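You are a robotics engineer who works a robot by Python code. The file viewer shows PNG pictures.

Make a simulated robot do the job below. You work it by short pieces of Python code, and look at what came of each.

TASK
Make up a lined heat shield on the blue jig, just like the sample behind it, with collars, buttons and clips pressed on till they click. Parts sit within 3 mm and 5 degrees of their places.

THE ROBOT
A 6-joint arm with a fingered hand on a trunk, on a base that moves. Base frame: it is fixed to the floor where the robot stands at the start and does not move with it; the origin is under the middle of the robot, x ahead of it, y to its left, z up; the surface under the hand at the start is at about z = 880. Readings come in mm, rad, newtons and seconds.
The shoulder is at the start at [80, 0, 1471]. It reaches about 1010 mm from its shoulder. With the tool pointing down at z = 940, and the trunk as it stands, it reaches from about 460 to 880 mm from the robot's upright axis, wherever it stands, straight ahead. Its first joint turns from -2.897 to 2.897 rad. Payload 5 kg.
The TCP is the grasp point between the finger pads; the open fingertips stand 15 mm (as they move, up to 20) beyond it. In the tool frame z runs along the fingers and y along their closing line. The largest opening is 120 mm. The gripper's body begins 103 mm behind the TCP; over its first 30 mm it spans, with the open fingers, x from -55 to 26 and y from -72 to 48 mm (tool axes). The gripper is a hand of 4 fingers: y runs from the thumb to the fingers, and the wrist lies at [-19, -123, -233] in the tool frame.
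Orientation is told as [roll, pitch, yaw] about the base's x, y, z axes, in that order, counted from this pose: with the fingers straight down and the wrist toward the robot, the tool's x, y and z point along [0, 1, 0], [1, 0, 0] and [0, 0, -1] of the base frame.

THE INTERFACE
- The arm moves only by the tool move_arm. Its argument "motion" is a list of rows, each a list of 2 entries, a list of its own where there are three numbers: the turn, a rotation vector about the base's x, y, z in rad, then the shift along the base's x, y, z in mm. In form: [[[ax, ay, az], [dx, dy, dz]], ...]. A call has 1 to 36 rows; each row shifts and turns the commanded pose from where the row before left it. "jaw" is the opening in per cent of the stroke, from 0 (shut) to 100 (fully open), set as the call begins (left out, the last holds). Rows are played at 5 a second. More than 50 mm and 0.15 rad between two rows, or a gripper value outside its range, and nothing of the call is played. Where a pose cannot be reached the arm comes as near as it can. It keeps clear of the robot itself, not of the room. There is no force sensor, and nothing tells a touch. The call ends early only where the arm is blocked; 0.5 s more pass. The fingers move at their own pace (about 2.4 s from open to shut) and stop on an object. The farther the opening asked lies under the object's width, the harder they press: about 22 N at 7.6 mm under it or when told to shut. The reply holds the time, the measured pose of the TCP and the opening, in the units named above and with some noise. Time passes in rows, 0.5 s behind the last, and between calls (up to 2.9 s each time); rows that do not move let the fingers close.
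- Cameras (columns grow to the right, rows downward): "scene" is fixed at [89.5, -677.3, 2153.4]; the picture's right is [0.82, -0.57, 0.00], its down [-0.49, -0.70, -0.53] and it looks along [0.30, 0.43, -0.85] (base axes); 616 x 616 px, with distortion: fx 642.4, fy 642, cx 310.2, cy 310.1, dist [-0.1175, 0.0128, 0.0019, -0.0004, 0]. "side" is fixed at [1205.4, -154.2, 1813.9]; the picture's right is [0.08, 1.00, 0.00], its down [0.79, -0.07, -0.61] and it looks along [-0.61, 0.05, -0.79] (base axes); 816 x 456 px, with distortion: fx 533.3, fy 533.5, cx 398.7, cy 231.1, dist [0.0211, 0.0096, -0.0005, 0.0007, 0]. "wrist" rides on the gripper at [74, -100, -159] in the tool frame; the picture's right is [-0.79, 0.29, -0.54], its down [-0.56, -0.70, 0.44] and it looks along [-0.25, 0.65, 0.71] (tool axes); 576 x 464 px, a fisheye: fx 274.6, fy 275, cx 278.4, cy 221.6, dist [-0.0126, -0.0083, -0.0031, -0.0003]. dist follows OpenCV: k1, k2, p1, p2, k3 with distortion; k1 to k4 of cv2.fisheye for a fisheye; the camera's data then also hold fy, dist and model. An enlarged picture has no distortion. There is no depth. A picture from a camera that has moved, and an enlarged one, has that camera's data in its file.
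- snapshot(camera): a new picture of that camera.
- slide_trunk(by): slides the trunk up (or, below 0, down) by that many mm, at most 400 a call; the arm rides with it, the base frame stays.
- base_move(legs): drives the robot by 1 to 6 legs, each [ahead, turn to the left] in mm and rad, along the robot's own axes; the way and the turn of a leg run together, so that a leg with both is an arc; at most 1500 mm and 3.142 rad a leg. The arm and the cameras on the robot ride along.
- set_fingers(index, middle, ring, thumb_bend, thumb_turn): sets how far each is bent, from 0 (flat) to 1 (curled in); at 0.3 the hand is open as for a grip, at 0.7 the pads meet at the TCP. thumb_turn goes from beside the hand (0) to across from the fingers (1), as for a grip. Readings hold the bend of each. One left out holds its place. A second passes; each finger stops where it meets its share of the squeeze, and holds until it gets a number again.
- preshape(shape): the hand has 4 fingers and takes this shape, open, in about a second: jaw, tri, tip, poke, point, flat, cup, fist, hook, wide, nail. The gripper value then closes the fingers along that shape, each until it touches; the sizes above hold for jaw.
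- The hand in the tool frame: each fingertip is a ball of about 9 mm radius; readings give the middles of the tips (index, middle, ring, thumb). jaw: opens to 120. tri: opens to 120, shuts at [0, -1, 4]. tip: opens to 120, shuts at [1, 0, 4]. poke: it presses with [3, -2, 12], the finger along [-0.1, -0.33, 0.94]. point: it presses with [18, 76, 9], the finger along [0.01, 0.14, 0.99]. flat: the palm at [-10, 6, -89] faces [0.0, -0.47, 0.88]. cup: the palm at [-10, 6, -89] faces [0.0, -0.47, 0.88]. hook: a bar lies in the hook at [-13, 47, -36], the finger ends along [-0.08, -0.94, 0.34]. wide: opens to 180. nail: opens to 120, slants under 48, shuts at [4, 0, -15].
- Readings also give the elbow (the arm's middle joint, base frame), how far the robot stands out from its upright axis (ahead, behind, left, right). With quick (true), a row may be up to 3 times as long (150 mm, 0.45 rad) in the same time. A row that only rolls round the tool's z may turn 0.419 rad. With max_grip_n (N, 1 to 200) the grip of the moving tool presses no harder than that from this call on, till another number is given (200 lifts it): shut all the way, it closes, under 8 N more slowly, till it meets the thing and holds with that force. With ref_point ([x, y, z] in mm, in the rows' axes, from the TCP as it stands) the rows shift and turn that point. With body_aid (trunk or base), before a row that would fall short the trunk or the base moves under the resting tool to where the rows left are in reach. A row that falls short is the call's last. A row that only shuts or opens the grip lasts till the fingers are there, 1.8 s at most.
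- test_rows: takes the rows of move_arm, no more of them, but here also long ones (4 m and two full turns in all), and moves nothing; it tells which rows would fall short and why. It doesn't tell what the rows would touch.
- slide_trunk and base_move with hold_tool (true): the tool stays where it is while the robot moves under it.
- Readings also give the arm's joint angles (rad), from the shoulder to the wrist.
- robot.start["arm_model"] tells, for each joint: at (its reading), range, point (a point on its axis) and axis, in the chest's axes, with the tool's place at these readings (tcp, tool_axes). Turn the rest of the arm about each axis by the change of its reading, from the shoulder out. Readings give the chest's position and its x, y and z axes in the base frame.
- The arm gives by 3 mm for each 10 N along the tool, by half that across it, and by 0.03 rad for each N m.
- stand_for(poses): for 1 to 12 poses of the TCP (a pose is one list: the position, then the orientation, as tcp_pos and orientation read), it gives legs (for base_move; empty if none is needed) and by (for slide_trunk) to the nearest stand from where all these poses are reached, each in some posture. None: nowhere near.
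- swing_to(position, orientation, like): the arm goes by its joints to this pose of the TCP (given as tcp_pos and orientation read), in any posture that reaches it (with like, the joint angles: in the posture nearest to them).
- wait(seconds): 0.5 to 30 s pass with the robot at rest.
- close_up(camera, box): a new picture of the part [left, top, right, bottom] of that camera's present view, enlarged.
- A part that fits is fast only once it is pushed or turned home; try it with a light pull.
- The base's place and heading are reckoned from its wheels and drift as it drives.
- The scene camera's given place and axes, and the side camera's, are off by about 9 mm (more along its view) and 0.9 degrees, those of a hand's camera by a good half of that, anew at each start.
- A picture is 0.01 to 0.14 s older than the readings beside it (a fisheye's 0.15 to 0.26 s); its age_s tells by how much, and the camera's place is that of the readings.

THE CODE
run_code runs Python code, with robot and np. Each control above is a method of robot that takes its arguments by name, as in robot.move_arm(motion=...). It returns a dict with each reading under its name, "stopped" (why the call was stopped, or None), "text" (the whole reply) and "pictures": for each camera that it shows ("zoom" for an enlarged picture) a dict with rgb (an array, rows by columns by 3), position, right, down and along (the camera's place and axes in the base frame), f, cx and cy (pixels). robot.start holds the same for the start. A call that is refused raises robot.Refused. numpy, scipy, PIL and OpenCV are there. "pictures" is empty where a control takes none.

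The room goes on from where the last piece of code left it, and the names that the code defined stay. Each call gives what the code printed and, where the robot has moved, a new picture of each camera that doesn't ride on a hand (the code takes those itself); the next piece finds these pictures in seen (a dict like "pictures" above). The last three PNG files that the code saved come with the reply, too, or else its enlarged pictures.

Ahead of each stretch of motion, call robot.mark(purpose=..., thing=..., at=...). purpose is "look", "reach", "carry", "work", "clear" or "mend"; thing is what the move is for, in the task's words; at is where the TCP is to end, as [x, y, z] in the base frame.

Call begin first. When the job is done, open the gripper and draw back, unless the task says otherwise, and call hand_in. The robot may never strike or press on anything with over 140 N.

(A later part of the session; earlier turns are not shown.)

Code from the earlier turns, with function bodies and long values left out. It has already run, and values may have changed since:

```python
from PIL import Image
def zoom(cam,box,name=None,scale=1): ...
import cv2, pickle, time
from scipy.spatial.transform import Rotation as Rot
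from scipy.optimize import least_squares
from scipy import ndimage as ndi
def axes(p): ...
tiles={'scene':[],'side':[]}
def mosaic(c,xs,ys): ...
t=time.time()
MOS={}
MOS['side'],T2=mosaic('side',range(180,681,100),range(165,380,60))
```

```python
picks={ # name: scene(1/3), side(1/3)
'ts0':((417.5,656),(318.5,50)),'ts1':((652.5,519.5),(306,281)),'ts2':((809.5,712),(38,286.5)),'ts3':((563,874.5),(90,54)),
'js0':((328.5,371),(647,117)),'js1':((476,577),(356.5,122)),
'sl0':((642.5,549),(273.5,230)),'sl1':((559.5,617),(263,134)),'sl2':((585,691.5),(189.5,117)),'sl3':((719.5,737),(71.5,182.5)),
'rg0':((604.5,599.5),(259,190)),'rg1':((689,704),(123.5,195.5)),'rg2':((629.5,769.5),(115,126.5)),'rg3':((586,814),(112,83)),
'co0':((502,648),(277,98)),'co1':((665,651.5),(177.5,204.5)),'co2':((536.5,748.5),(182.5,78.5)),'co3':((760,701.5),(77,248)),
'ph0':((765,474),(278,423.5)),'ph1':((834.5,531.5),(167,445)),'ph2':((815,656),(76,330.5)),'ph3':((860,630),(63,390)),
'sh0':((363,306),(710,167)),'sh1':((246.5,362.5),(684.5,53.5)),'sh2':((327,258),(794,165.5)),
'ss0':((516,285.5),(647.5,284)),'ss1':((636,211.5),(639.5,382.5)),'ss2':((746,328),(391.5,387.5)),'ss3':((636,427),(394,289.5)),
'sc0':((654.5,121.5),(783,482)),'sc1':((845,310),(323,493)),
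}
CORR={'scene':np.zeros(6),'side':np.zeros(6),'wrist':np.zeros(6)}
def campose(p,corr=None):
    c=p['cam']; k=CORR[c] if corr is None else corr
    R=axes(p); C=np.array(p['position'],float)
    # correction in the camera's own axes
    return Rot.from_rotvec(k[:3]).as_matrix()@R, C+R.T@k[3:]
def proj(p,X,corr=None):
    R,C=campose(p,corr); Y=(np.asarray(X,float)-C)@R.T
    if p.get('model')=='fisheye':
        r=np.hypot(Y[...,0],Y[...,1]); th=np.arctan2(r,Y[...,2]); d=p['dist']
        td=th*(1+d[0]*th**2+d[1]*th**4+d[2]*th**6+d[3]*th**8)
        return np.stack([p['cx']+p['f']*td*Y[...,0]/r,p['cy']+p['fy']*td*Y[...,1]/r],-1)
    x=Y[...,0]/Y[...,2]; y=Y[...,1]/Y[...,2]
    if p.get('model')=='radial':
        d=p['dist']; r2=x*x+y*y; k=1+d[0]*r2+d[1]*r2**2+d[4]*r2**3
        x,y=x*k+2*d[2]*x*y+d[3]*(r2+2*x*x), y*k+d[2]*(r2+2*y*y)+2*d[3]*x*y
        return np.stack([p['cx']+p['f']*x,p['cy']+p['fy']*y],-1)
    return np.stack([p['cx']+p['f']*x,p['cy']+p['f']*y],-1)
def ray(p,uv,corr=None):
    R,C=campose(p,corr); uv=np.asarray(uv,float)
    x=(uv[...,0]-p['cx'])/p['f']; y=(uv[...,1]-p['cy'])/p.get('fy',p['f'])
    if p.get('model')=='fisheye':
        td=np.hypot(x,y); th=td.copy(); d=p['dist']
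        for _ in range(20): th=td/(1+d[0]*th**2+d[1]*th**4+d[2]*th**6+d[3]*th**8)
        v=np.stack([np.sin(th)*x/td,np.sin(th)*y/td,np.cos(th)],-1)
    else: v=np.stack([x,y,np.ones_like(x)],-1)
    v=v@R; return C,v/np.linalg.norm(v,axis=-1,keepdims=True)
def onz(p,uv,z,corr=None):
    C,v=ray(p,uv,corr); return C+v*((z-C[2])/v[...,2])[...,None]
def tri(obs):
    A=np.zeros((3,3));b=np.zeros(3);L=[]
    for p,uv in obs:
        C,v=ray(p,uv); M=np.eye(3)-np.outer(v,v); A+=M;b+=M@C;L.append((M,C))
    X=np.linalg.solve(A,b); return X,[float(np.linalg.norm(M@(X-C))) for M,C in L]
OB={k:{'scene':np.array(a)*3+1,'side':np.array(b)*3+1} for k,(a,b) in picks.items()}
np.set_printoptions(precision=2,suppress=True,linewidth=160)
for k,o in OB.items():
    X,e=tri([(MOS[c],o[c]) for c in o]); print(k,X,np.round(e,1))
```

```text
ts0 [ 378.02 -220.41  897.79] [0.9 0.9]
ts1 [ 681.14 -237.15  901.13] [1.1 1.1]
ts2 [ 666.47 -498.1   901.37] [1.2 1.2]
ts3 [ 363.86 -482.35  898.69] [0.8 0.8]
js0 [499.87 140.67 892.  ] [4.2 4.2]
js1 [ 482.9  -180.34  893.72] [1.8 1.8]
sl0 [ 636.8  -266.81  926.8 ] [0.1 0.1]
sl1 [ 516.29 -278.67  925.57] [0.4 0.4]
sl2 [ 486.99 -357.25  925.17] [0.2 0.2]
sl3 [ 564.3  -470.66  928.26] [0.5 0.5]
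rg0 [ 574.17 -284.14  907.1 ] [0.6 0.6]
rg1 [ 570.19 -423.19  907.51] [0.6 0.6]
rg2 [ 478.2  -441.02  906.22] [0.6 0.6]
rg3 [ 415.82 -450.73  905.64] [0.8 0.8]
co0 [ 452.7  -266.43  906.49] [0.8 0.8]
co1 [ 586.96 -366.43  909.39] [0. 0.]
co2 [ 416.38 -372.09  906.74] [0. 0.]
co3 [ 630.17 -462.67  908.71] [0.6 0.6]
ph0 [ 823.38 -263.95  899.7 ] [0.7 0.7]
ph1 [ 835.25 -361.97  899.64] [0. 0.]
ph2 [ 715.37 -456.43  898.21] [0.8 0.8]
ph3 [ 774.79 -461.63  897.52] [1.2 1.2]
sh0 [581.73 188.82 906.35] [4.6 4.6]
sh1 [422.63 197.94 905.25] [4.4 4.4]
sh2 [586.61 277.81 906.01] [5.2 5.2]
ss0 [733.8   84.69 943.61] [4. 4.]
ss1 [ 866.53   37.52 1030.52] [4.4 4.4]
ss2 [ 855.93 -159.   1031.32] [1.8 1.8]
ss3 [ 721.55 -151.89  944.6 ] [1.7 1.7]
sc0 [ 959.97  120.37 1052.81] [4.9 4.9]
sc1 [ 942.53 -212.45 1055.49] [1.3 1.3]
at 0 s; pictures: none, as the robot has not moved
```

```python
def samp(img,uv,order=1):
    return np.stack([ndi.map_coordinates(img[...,c],[uv[...,1],uv[...,0]],order=order,mode='nearest',output=np.float32) for c in range(3)],-1)
def basis(n):
    n=np.asarray(n,float);n=n/np.linalg.norm(n); a=np.array([1.,0,0]);a=a-n*(a@n);a/=np.linalg.norm(a);return a,np.cross(n,a),n
def fitcircle(p,P,r,s=1.5,n=(0,0,1),ang=None,sign=0,fixr=False,it=3,w=None,ret=False):
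    a,b,n=basis(n); P=np.array(P,float)
    ang=np.linspace(0,2*np.pi,72,endpoint=False) if ang is None else np.asarray(ang)
    D=np.cos(ang)[:,None]*a+np.sin(ang)[:,None]*b
    for i in range(it):
        t=np.arange(-s-0.6,s+0.61,0.05)
        uv=proj(p,P+D[:,None,:]*(r+t)[None,:,None]); I=samp(p['rgb'],uv)
        G=ndi.gaussian_filter1d(I,4,axis=1,order=1)
        if w is not None: g=G@np.asarray(w,float)
        elif sign: g=sign*G.sum(-1)
        else: g=np.linalg.norm(G,axis=-1)
        g[:,np.abs(t)>s]=-1e9
        k=g.argmax(1); d=t[k]; st=np.clip(g.max(1),1e-3,None); wt=np.sqrt(np.minimum(st/np.median(st),1))
        Q=np.stack([np.cos(ang),np.sin(ang)],1)*(r+d)[:,None]
        f=lambda x:(np.hypot(Q[:,0]-x[0],Q[:,1]-x[1])-(r if fixr else x[2]))*wt
        x=least_squares(f,[0,0,r],loss='cauchy',f_scale=0.12).x
        pts=P+Q[:,:1]*a+Q[:,1:]*b
        res=f(x); P=P+x[0]*a+x[1]*b; r=r if fixr else x[2]; s=max(s*0.6,0.5)
    if ret: return P,r,float(np.median(np.abs(res))),pts
    return P,r,float(np.median(np.abs(res)))
def crop(p,uv,h=45,sc=3,marks=(),label=None):
    u,v=uv; A=np.array([[sc,0,-(u-h)*sc],[0,sc,-(v-h)*sc]],float)
    im=cv2.warpAffine(p['rgb'],A,(int(2*h*sc),int(2*h*sc)),flags=cv2.INTER_CUBIC)
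    for M,col in marks:
        for m in np.atleast_2d(M):
            q=(A@np.r_[m,1]); cv2.circle(im,(int(round(q[0]*16)),int(round(q[1]*16))),14,col,-1,cv2.LINE_AA,4)
    if label: cv2.putText(im,label,(3,14),0,0.5,(255,0,255),1,cv2.LINE_AA)
    return im
def sheet(ims,cols,name):
    h=max(i.shape[0] for i in ims);w=max(i.shape[1] for i in ims);rows=-(-len(ims)//cols)
    S=np.zeros((rows*h,cols*w,3),np.uint8)
    for k,i in enumerate(ims): S[(k//cols)*h:(k//cols)*h+i.shape[0],(k%cols)*w:(k%cols)*w+i.shape[1]]=i
    Image.fromarray(S).save(name)
def circ(P,r,n=(0,0,1),N=36):
    a,b,n=basis(n);t=np.linspace(0,2*np.pi,N,endpoint=False);return np.asarray(P)+r*(np.cos(t)[:,None]*a+np.sin(t)[:,None]*b)
ns=np.cross(tri([(MOS[c],OB['ss2'][c]) for c in MOS])[0]-tri([(MOS[c],OB['ss3'][c]) for c in MOS])[0],tri([(MOS[c],OB['ss0'][c]) for c in MOS])[0]-tri([(MOS[c],OB['ss3'][c]) for c in MOS])[0]);ns/=np.linalg.norm(ns);print(ns)
spec={'ts':(3.3,-1),'js':(4,-1),'sl':(3,1),'rg':(6,1),'co':(5.7,1),'ph':(3.7,0),'sh':(6.5,1),'ss':(3,1)}
OB2={};ims={'scene':[],'side':[]}
for k,o in OB.items():
    if k[:2] not in spec: continue
    r0,sg=spec[k[:2]]
    if k=='sh2': r0=3.3
    X,_=tri([(MOS[c],o[c]) for c in o]); OB2[k]={}
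    for c in o:
        P0=onz(MOS[c],o[c],X[2]); n=ns if k[:2]=='ss' else (0,0,1)
        P,r,e,pts=fitcircle(MOS[c],P0,r0,1.2,n=n,sign=sg,ret=True)
        OB2[k][c]=proj(MOS[c],P); print(k,c,round(r,2),round(e,2),end=' | ')
        ims[c].append(crop(MOS[c],OB2[k][c],34,3,[(proj(MOS[c],circ(P,r,n)),(0,255,0))],k))
    print()
sheet(ims['scene'],7,'a.png');sheet(ims['side'],7,'b.png')
```

```text
[-0.54  0.03  0.84]
ts0 scene 3.46 0.05 | ts0 side 3.23 0.06 | 
ts1 scene 3.4 0.05 | ts1 side 3.21 0.04 | 
ts2 scene 3.41 0.05 | ts2 side 3.28 0.05 | 
ts3 scene 3.43 0.05 | ts3 side 3.3 0.09 | 
js0 scene 4.67 0.04 | js0 side 4.34 0.11 | 
js1 scene 4.5 0.05 | js1 side 4.43 0.21 | 
sl0 scene 4.08 0.0 | sl0 side 3.62 0.1 | 
sl1 scene 4.04 0.05 | sl1 side 3.58 0.11 | 
sl2 scene 3.74 0.08 | sl2 side 3.56 0.08 | 
sl3 scene 4.07 0.05 | sl3 side 3.55 0.05 | 
rg0 scene 6.66 0.07 | rg0 side 6.64 0.1 | 
rg1 scene 6.58 0.04 | rg1 side 6.55 0.05 | 
rg2 scene 6.57 0.04 | rg2 side 6.53 0.05 | 
rg3 scene 6.54 0.02 | rg3 side 6.5 0.05 | 
co0 scene 6.37 0.04 | co0 side 6.28 0.05 | 
co1 scene 6.42 0.05 | co1 side 6.23 0.05 | 
co2 scene 6.39 0.04 | co2 side 6.3 0.05 | 
co3 scene 6.43 0.01 | co3 side 6.24 0.06 | 
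ph0 scene 4.08 0.03 | ph0 side 4.0 0.04 | 
ph1 scene 4.09 0.04 | ph1 side 4.0 0.05 | 
ph2 scene 4.11 0.03 | ph2 side 4.04 0.05 | 
ph3 scene 4.09 0.02 | ph3 side 4.05 0.05 | 
sh0 scene 6.73 0.05 | sh0 side 6.19 0.12 | 
sh1 scene 6.61 0.06 | sh1 side 6.72 0.05 | 
sh2 scene 3.33 0.04 | sh2 side 3.26 0.04 | 
ss0 scene 3.7 0.06 | ss0 side 2.23 0.11 | 
ss1 scene 3.72 0.07 | ss1 side 3.45 0.05 | 
ss2 scene 3.81 0.11 | ss2 side 3.46 0.04 | 
ss3 scene 3.79 0.1 | ss3 side 2.91 0.11 |
at 0 s; pictures: a.png, b.png
```

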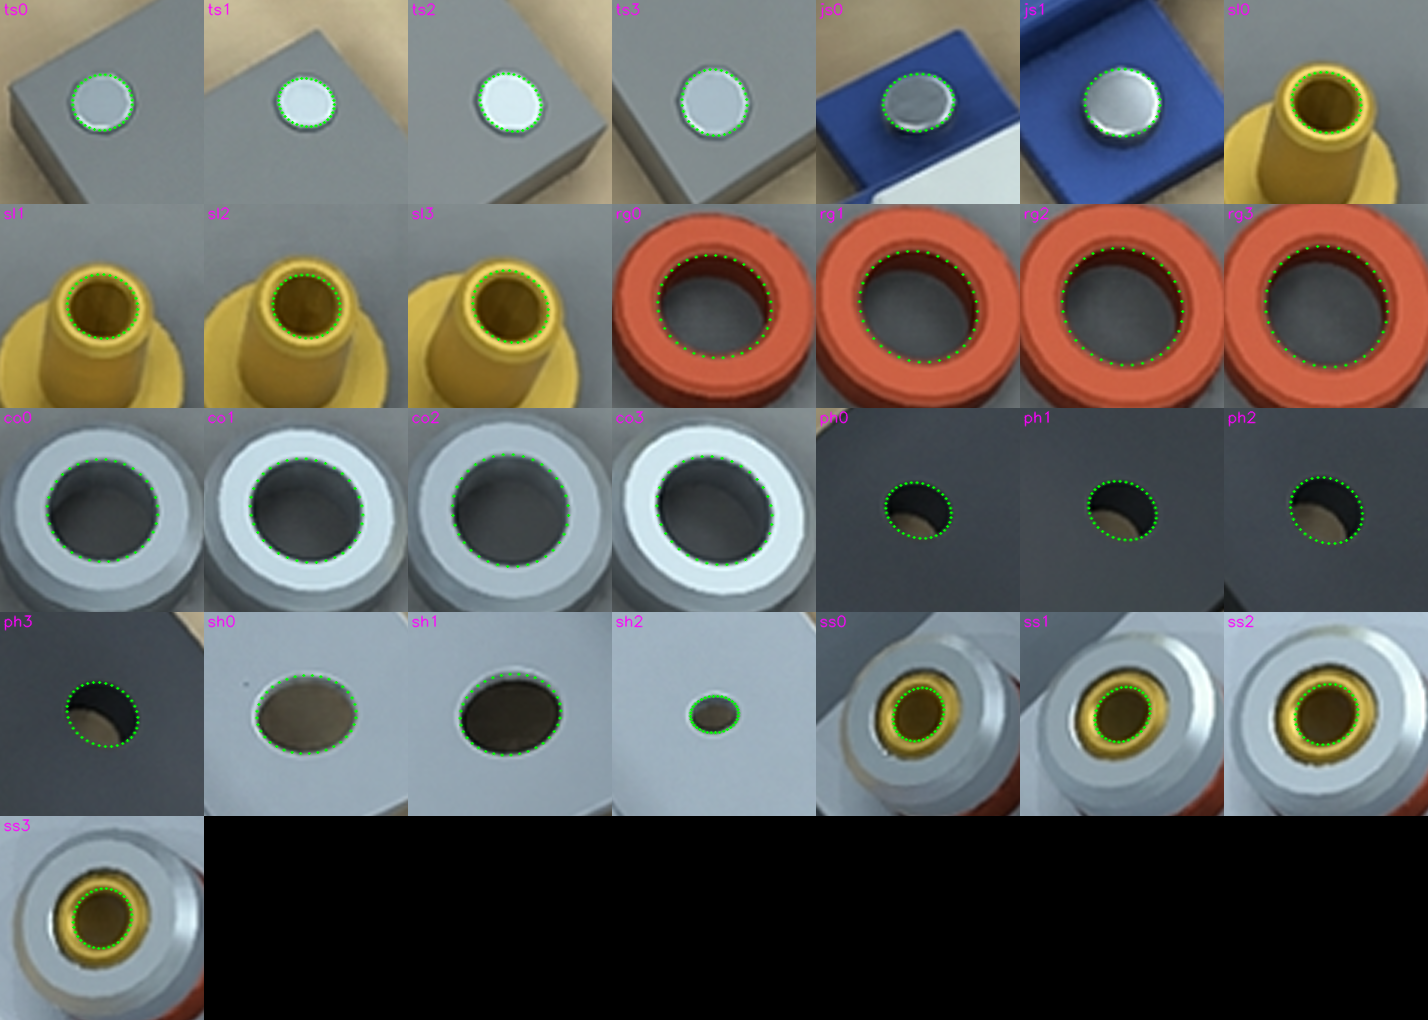

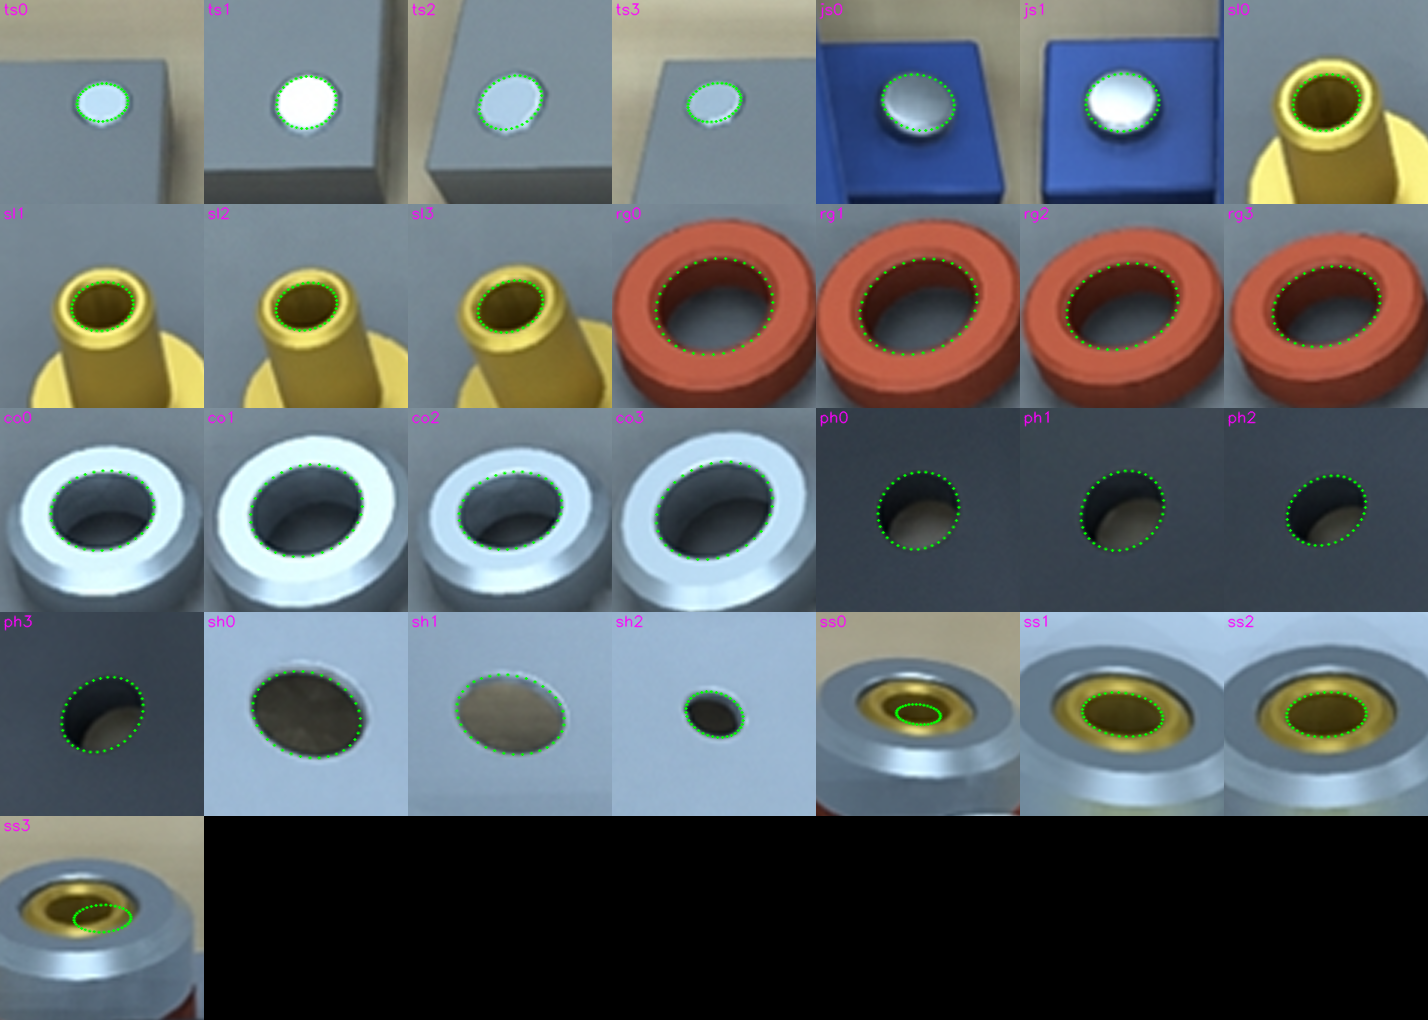

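```python
for k in ('ss0','ss3'): 
    P0=onz(MOS['side'],OB2[k]['side']+(np.array([0,-2]) if k=='ss0' else np.array([-8,-3])),944)
    P,r,e=fitcircle(MOS['side'],P0,3.4,0.8,n=ns,sign=1); OB2[k]['side']=proj(MOS['side'],P);print(k,r,e)
# observation list: (name, pic, uv, sigma_px)
OBS=[(k,MOS[c],OB2[k][c],{'js':1.,'sh':0.8,'ss':0.6}.get(k[:2],0.4)) for k in OB2 for c in OB2[k]]
def light(p): return {k:v for k,v in p.items() if k!='rgb'}
LEVEL=[['ts0','ts1','ts2','ts3'],['js0','js1'],['sl0','sl1','sl2','sl3'],['rg0','rg1','rg2','rg3'],['co0','co1','co2','co3'],['ph0','ph1','ph2','ph3'],['sh0','sh1','sh2']]
def BA(OBS,extra=None,nx=0,x0e=None,verbose=True):
    names=sorted({o[0] for o in OBS}); idx={n:i for i,n in enumerate(names)}
    X0=np.array([tri([(o[1],o[2]) for o in OBS if o[0]==n])[0] for n in names])
    pics={}
    for o in OBS: pics.setdefault(id(o[1]),(o[1],[],[],[])); e=pics[id(o[1])]; e[1].append(idx[o[0]]);e[2].append(o[2]);e[3].append(o[3])
    cams=['scene','side','wrist']
    def f(x):
        K={c:x[6*i:6*i+6]*np.r_[[1e-3]*3,1,1,1] for i,c in enumerate(cams)}; X=x[18+nx:].reshape(-1,3); out=[]
        for p,ii,uv,sg in pics.values(): out.append(((proj(p,X[ii],K[p['cam']])-np.array(uv))/np.array(sg)[:,None]).ravel())
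        for g in LEVEL:
            z=X[[idx[n] for n in g if n in idx],2]; out.append((z-z.mean())/0.1)
        for c in cams:
            s=0.55 if c=='wrist' else 1
            out.append(K[c]/(s*np.array([.009,.009,.009,4.5,4.5,7])))
        if extra: out.append(extra(K,{n:X[idx[n]] for n in names},x[18:18+nx]))
        return np.concatenate(out)
    x0=np.r_[np.concatenate([CORR[c]/np.r_[[1e-3]*3,1,1,1] for c in cams]),np.zeros(nx) if x0e is None else x0e,X0.ravel()]
    s=least_squares(f,x0,loss='soft_l1',f_scale=2); x=s.x
    K={c:x[6*i:6*i+6]*np.r_[[1e-3]*3,1,1,1] for i,c in enumerate(cams)}; X=x[18+nx:].reshape(-1,3)
    if verbose:
        print('cost',s.cost,'n',len(s.fun))
        for c in cams: print(c,K[c][:3]*1000,K[c][3:])
    return K,{n:X[idx[n]] for n in names},x[18:18+nx],s
K,PT,_,s=BA(OBS); CORR.update(K)
for n in PT: print(n,PT[n],[np.round(proj(o[1],PT[n])-o[2],1) for o in OBS if o[0]==n])
def zoomc(cam,box,name=None,scale=1):
    p=zoom(cam,box,name,scale);p['cam']=cam;return p
pw=zoomc('wrist',[200,300,350,420],'a.png',1.5)
pw2=zoomc('wrist',[260,165,380,265],'b.png',1.5)
print(light(pw))
st=robot.start
def toolR(o): return Rot.from_euler('xyz',o).as_matrix()@np.array([[0,1,0],[1,0,0],[0,0,-1.]]).T
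def tips(r): return np.array(r['tcp_pos'])+np.array(r['fingertips'])@toolR(r['orientation']).T
TT=tips(st);print(TT)
sheet([crop(MOS[c],proj(MOS[c],t),70,3,[(proj(MOS[c],t),(255,0,0)),(proj(MOS[c],circ(t,9,t-MOS[c]['position'])),(0,255,0))]) for c in MOS for t in TT[[0,2,3]]],3,'c.png')
```

```text
ss0 3.4219942617762884 0.04907753104562662
ss3 3.461160088565053 0.0492831148914854
cost 7.115845615250576 n 159
scene [-0.71 -0.4  -6.1 ] [0.31 3.94 8.45]
side [ 7.41 -4.97  3.91] [  1.46  -2.4  -12.32]
wrist [ 0.  0. -0.] [ 0.  0. -0.]
co0 [ 453.34 -263.37  896.8 ] [array([0.1, 0.1]), array([ 0.1, -0.1])]
co1 [ 587.77 -364.64  896.81] [array([-0.,  0.]), array([-0.,  0.])]
co2 [ 415.83 -369.72  896.82] [array([-0.1,  0. ]), array([-0. ,  0.1])]
co3 [ 630.72 -462.07  896.79] [array([ 0. , -0.1]), array([-0. , -0.1])]
js0 [502.2  148.05 883.33] [array([-0.1,  0. ]), array([-0. ,  0.2])]
js1 [ 483.76 -176.18  883.32] [array([0.2, 0. ]), array([ 0.1, -0.2])]
ph0 [ 826.31 -262.02  883.74] [array([0.1, 0. ]), array([ 0.1, -0. ])]
ph1 [ 838.86 -361.39  883.74] [array([ 0., -0.]), array([ 0., -0.])]
ph2 [ 717.26 -456.44  883.74] [array([-0., -0.]), array([-0., -0.])]
ph3 [ 777.18 -461.47  883.75] [array([-0.1,  0. ]), array([-0. ,  0.1])]
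rg0 [ 575.   -281.65  894.76] [array([ 0.1, -0.1]), array([-0. , -0.2])]
rg1 [ 570.42 -422.22  894.8 ] [array([0., 0.]), array([ 0., -0.])]
rg2 [ 478.48 -439.86  894.81] [array([-0. ,  0.1]), array([0. , 0.1])]
rg3 [ 415.47 -449.41  894.82] [array([-0. ,  0.1]), array([0.1, 0.1])]
sh0 [585.39 196.16 897.49] [array([0.5, 0.2]), array([ 0.3, -0.5])]
sh1 [425.1  205.48 897.5 ] [array([-0.2, -0.1]), array([-0.1,  0.2])]
sh2 [590.38 286.41 897.5 ] [array([-0.2, -0. ]), array([-0.1,  0.2])]
sl0 [ 639.08 -264.49  916.6 ] [array([0.1, 0.2]), array([ 0.2, -0. ])]
sl1 [ 517.6  -276.06  916.61] [array([0.1, 0.2]), array([0.2, 0. ])]
sl2 [ 487.7  -355.66  916.53] [array([-0. , -0.4]), array([-0.3, -0.2])]
sl3 [ 565.19 -469.78  916.61] [array([-0. ,  0.1]), array([0.1, 0.1])]
ss0 [736.99  92.22 933.39] [array([-0.1, -0. ]), array([-0.,  0.])]
ss1 [ 870.45   44.43 1018.39] [array([-0.1, -0.1]), array([-0.1,  0. ])]
ss2 [ 858.99 -155.59 1018.56] [array([0.1, 0. ]), array([ 0., -0.])]
ss3 [ 723.25 -147.87  933.57] [array([-0.1, -0.1]), array([-0.1,  0.1])]
ts0 [ 378.91 -216.44  888.4 ] [array([-0.,  0.]), array([0., 0.])]
ts1 [ 683.03 -233.9   888.4 ] [array([-0.2, -0.1]), array([-0.1,  0.1])]
ts2 [ 667.9  -497.93  888.39] [array([-0.1, -0.1]), array([-0.1,  0. ])]
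ts3 [ 363.75 -480.51  888.39] [array([-0., -0.]), array([-0.1, -0. ])]
{'position': array([ 561.8,  342. , 1272.1]), 'right': array([ 0.29, -0.79,  0.54]), 'down': array([-0.7 , -0.56, -0.44]), 'along': array([ 0.65, -0.25, -0.72]), 'f': 821.3, 'cx': 302.0, 'cy': -214.3, 'age_s': 0.219, 'cam': 'wrist'}
[[ 728.9   276.1  1109.49]
 [ 730.9   254.8  1108.31]
 [ 731.5   232.   1112.64]
 [ 592.9   267.9  1111.5 ]]
at 0 s; pictures: a.png, b.png, c.png
```

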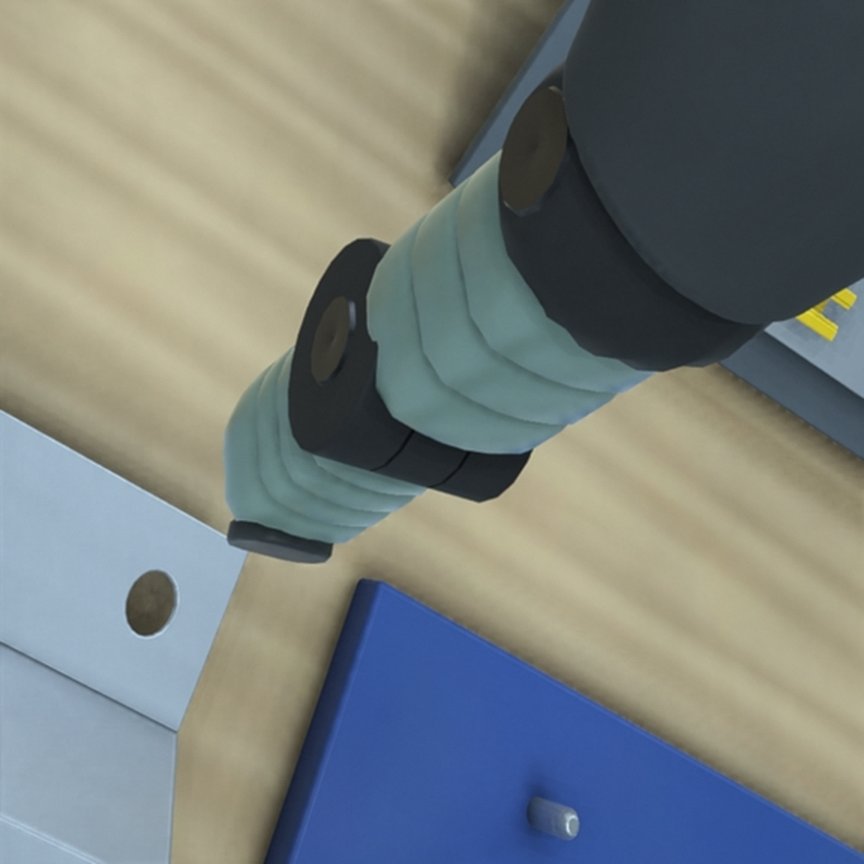

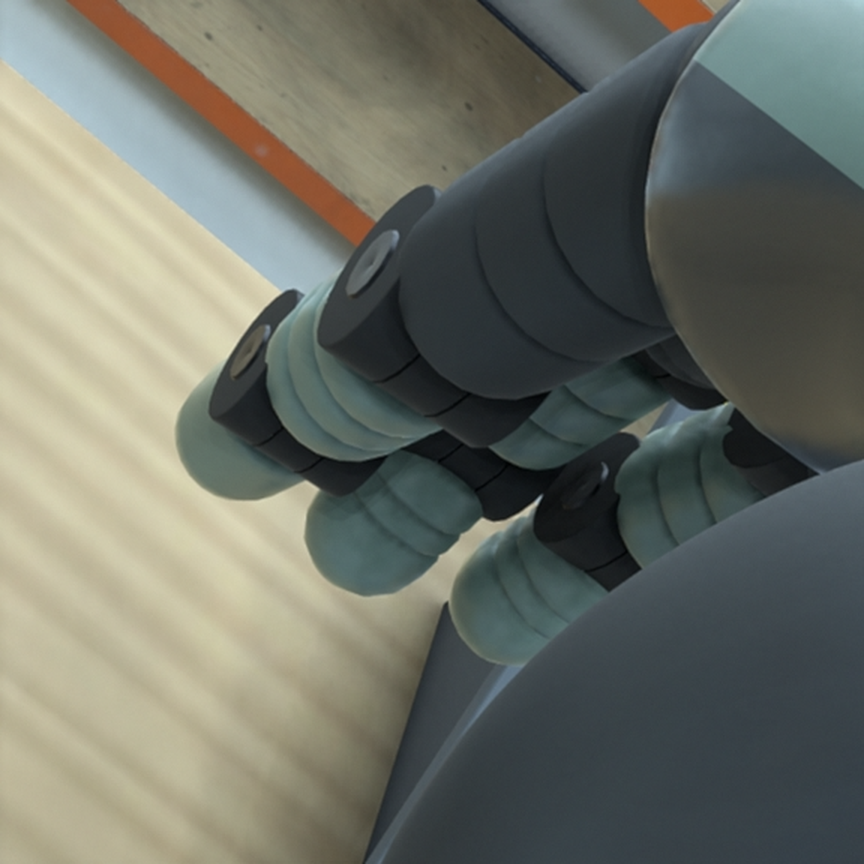

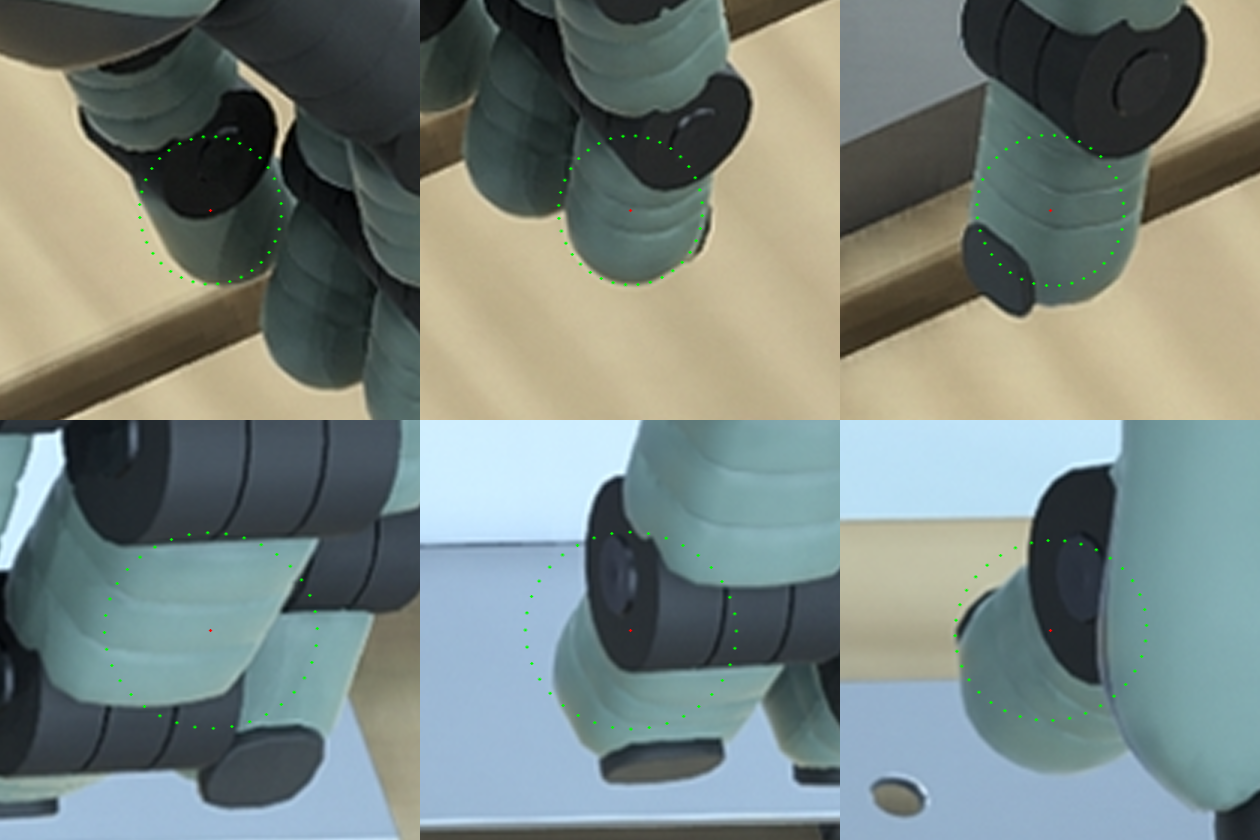

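```python
def ortho(p,O,ex,ey,xr,yr,res=0.25,grid=10,lab=True):
    # picture: columns along ex, rows along ey
    xs=np.arange(xr[0],xr[1],res);ys=np.arange(yr[0],yr[1],res)
    X=np.asarray(O,float)+xs[None,:,None]*np.asarray(ex,float)+ys[:,None,None]*np.asarray(ey,float)
    uv=proj(p,X).astype(np.float32); im=cv2.remap(p['rgb'],uv[...,0],uv[...,1],cv2.INTER_CUBIC)
    if grid:
        for g in np.arange(np.ceil(xr[0]/grid)*grid,xr[1],grid):
            c=int(round((g-xr[0])/res)); cv2.line(im,(c,0),(c,7),(255,0,0),1)
            if lab and (grid/res>35 or g%(2*grid)==0): cv2.putText(im,'%g'%g,(c-12,20),0,0.38,(255,0,0),1,cv2.LINE_AA)
        for g in np.arange(np.ceil(yr[0]/grid)*grid,yr[1],grid):
            c=int(round((g-yr[0])/res)); cv2.line(im,(0,c),(7,c),(255,0,0),1)
            if lab and (grid/res>25 or g%(2*grid)==0): cv2.putText(im,'%g'%g,(9,c+4),0,0.38,(255,0,0),1,cv2.LINE_AA)
    return im
WP0=zoomc('wrist',[0,270,250,464],'c.png',2)
sheet([ortho(MOS[c],[0,0,897.5],[0,1,0],[1,0,0],(160,490),(390,630),0.4) for c in MOS],2,'a.png')
sheet([ortho(MOS[c],[0,0,887.75],[0,1,0],[1,0,0],(-190,160),(370,620),0.4) for c in MOS],2,'b.png')
```

```text
at 0 s; pictures: c.png, a.png, b.png
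```

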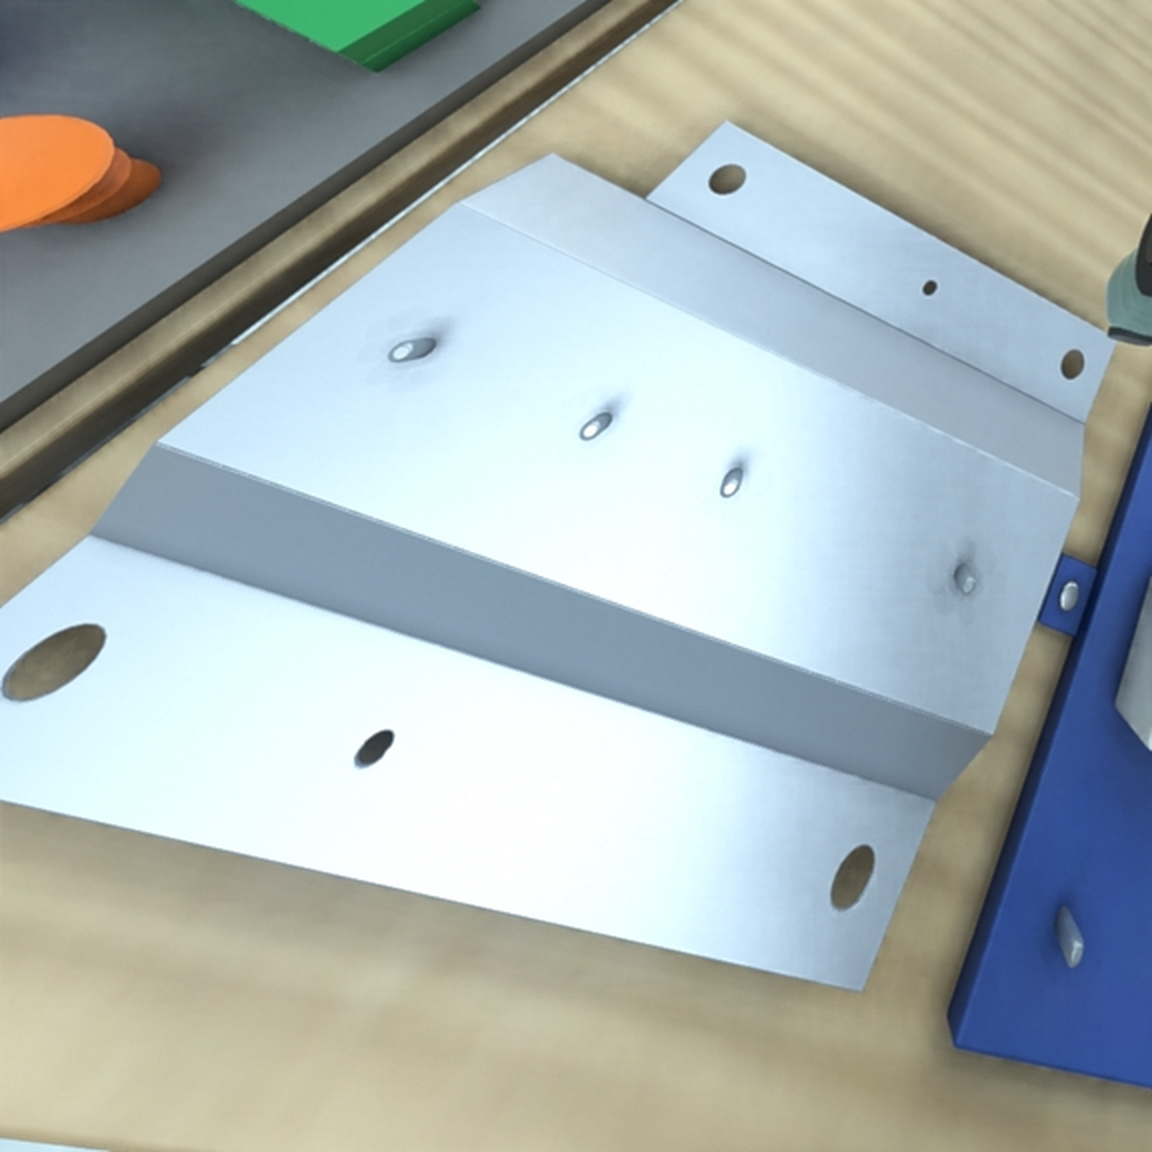

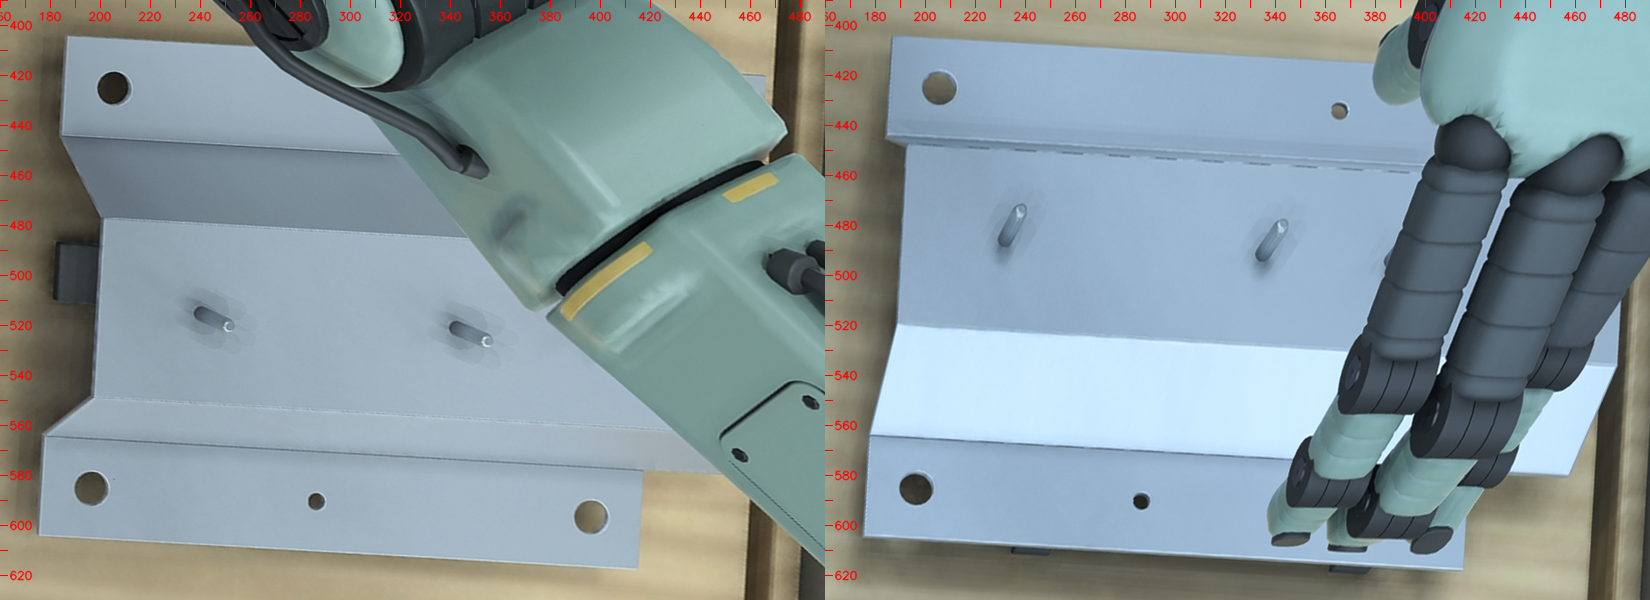

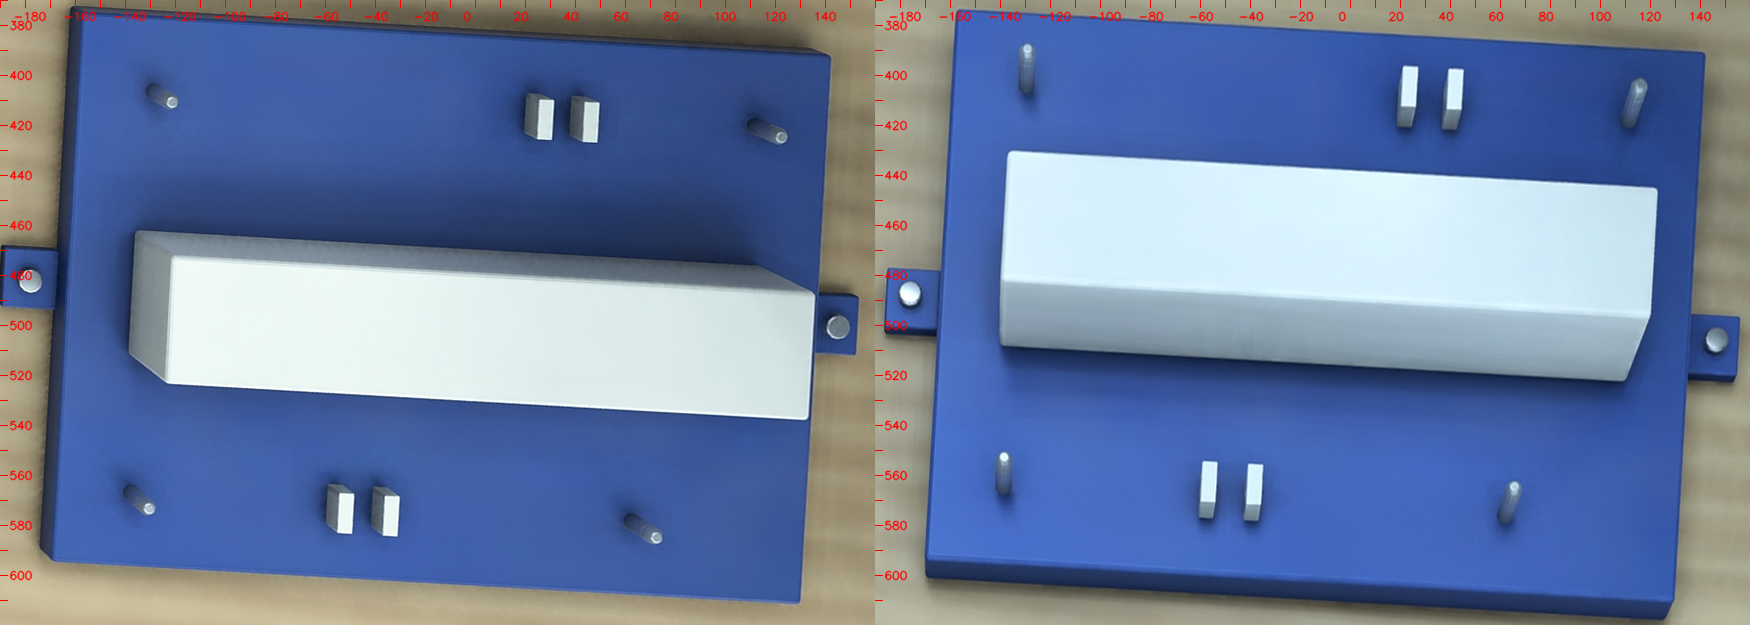

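```python
def fitsph(p,uv,R,dist,a0,a1,s=1.5,w=None):
    # outline of a ball; picture angles a0..a1 (deg, 0=right, 90=down)
    C,v=ray(p,np.array(uv,float)); P=C+v*dist; a,b,n=basis(v)
    ang=[]
    for t in np.radians(np.linspace(a0,a1,40)):
        _,v2=ray(p,np.array(uv)+5*np.array([np.cos(t),np.sin(t)])); d=v2-v; ang.append(np.arctan2(d@b,d@a))
    P,r,e,pts=fitcircle(p,P,R,s,n=v,ang=ang,ret=True,w=w)
    return proj(p,P),r,e,proj(p,pts)
res=[];ims=[]
sc,sd=MOS['scene'],MOS['side']
for nm,i,p,uv,R,a0,a1 in [('idx',0,sc,proj(sc,TT[0])+[2,2],8.3,40,160),('mid',1,sc,proj(sc,TT[1])+[2,2],8.3,70,200),('ring',2,sc,proj(sc,TT[2])+[1,2],8.3,50,190),('th',3,sc,proj(sc,TT[3])+[2,4],10,-10,100),
   ('th',3,sd,proj(sd,TT[3])+[2,16],9.7,60,195),('ring',2,sd,proj(sd,TT[2])+[6,16],8.3,125,200),
   ('idx',0,pw2,(243/1.5,433/1.5),8.3,60,220),('mid',1,pw2,(368/1.5,533/1.5),8.3,40,200),('ring',2,pw2,(510/1.5,603/1.5),8.3,85,230)]:
    d=np.linalg.norm(TT[i]-p['position']); c,r,e,pts=fitsph(p,uv,R,d,a0,a1)
    print(nm,p['cam'],(c-proj(p,TT[i]))*d/p['f'],round(r,2),round(e,2)); res.append((nm,i,p,c,r))
    ims.append(crop(p,c,60,2.5,[(pts,(0,255,0)),(c,(255,0,0))],nm))
sheet(ims,5,'a.png')
WZ=[zoomc('wrist',b) for b in ([60,280,160,380],[150,340,250,440],[0,370,100,464],[90,370,190,464],[200,380,330,464],[300,380,460,464])]
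sheet([p['rgb'] for p in WZ],3,'b.png')
```

```text
idx scene [1.95 0.54] 8.65 0.04
mid scene [1.29 1.61] 8.65 0.04
ring scene [0.22 0.77] 8.25 0.04
th scene [0.39 1.18] 10.38 0.07
th side [1.32 4.88] 9.58 0.03
ring side [4.1  3.99] 10.0 0.06
idx wrist [2.54 2.12] 8.68 0.05
mid wrist [3.39 3.68] 8.78 0.05
ring wrist [2.54 3.37] 8.37 0.05
at 0 s; pictures: a.png, b.png
```

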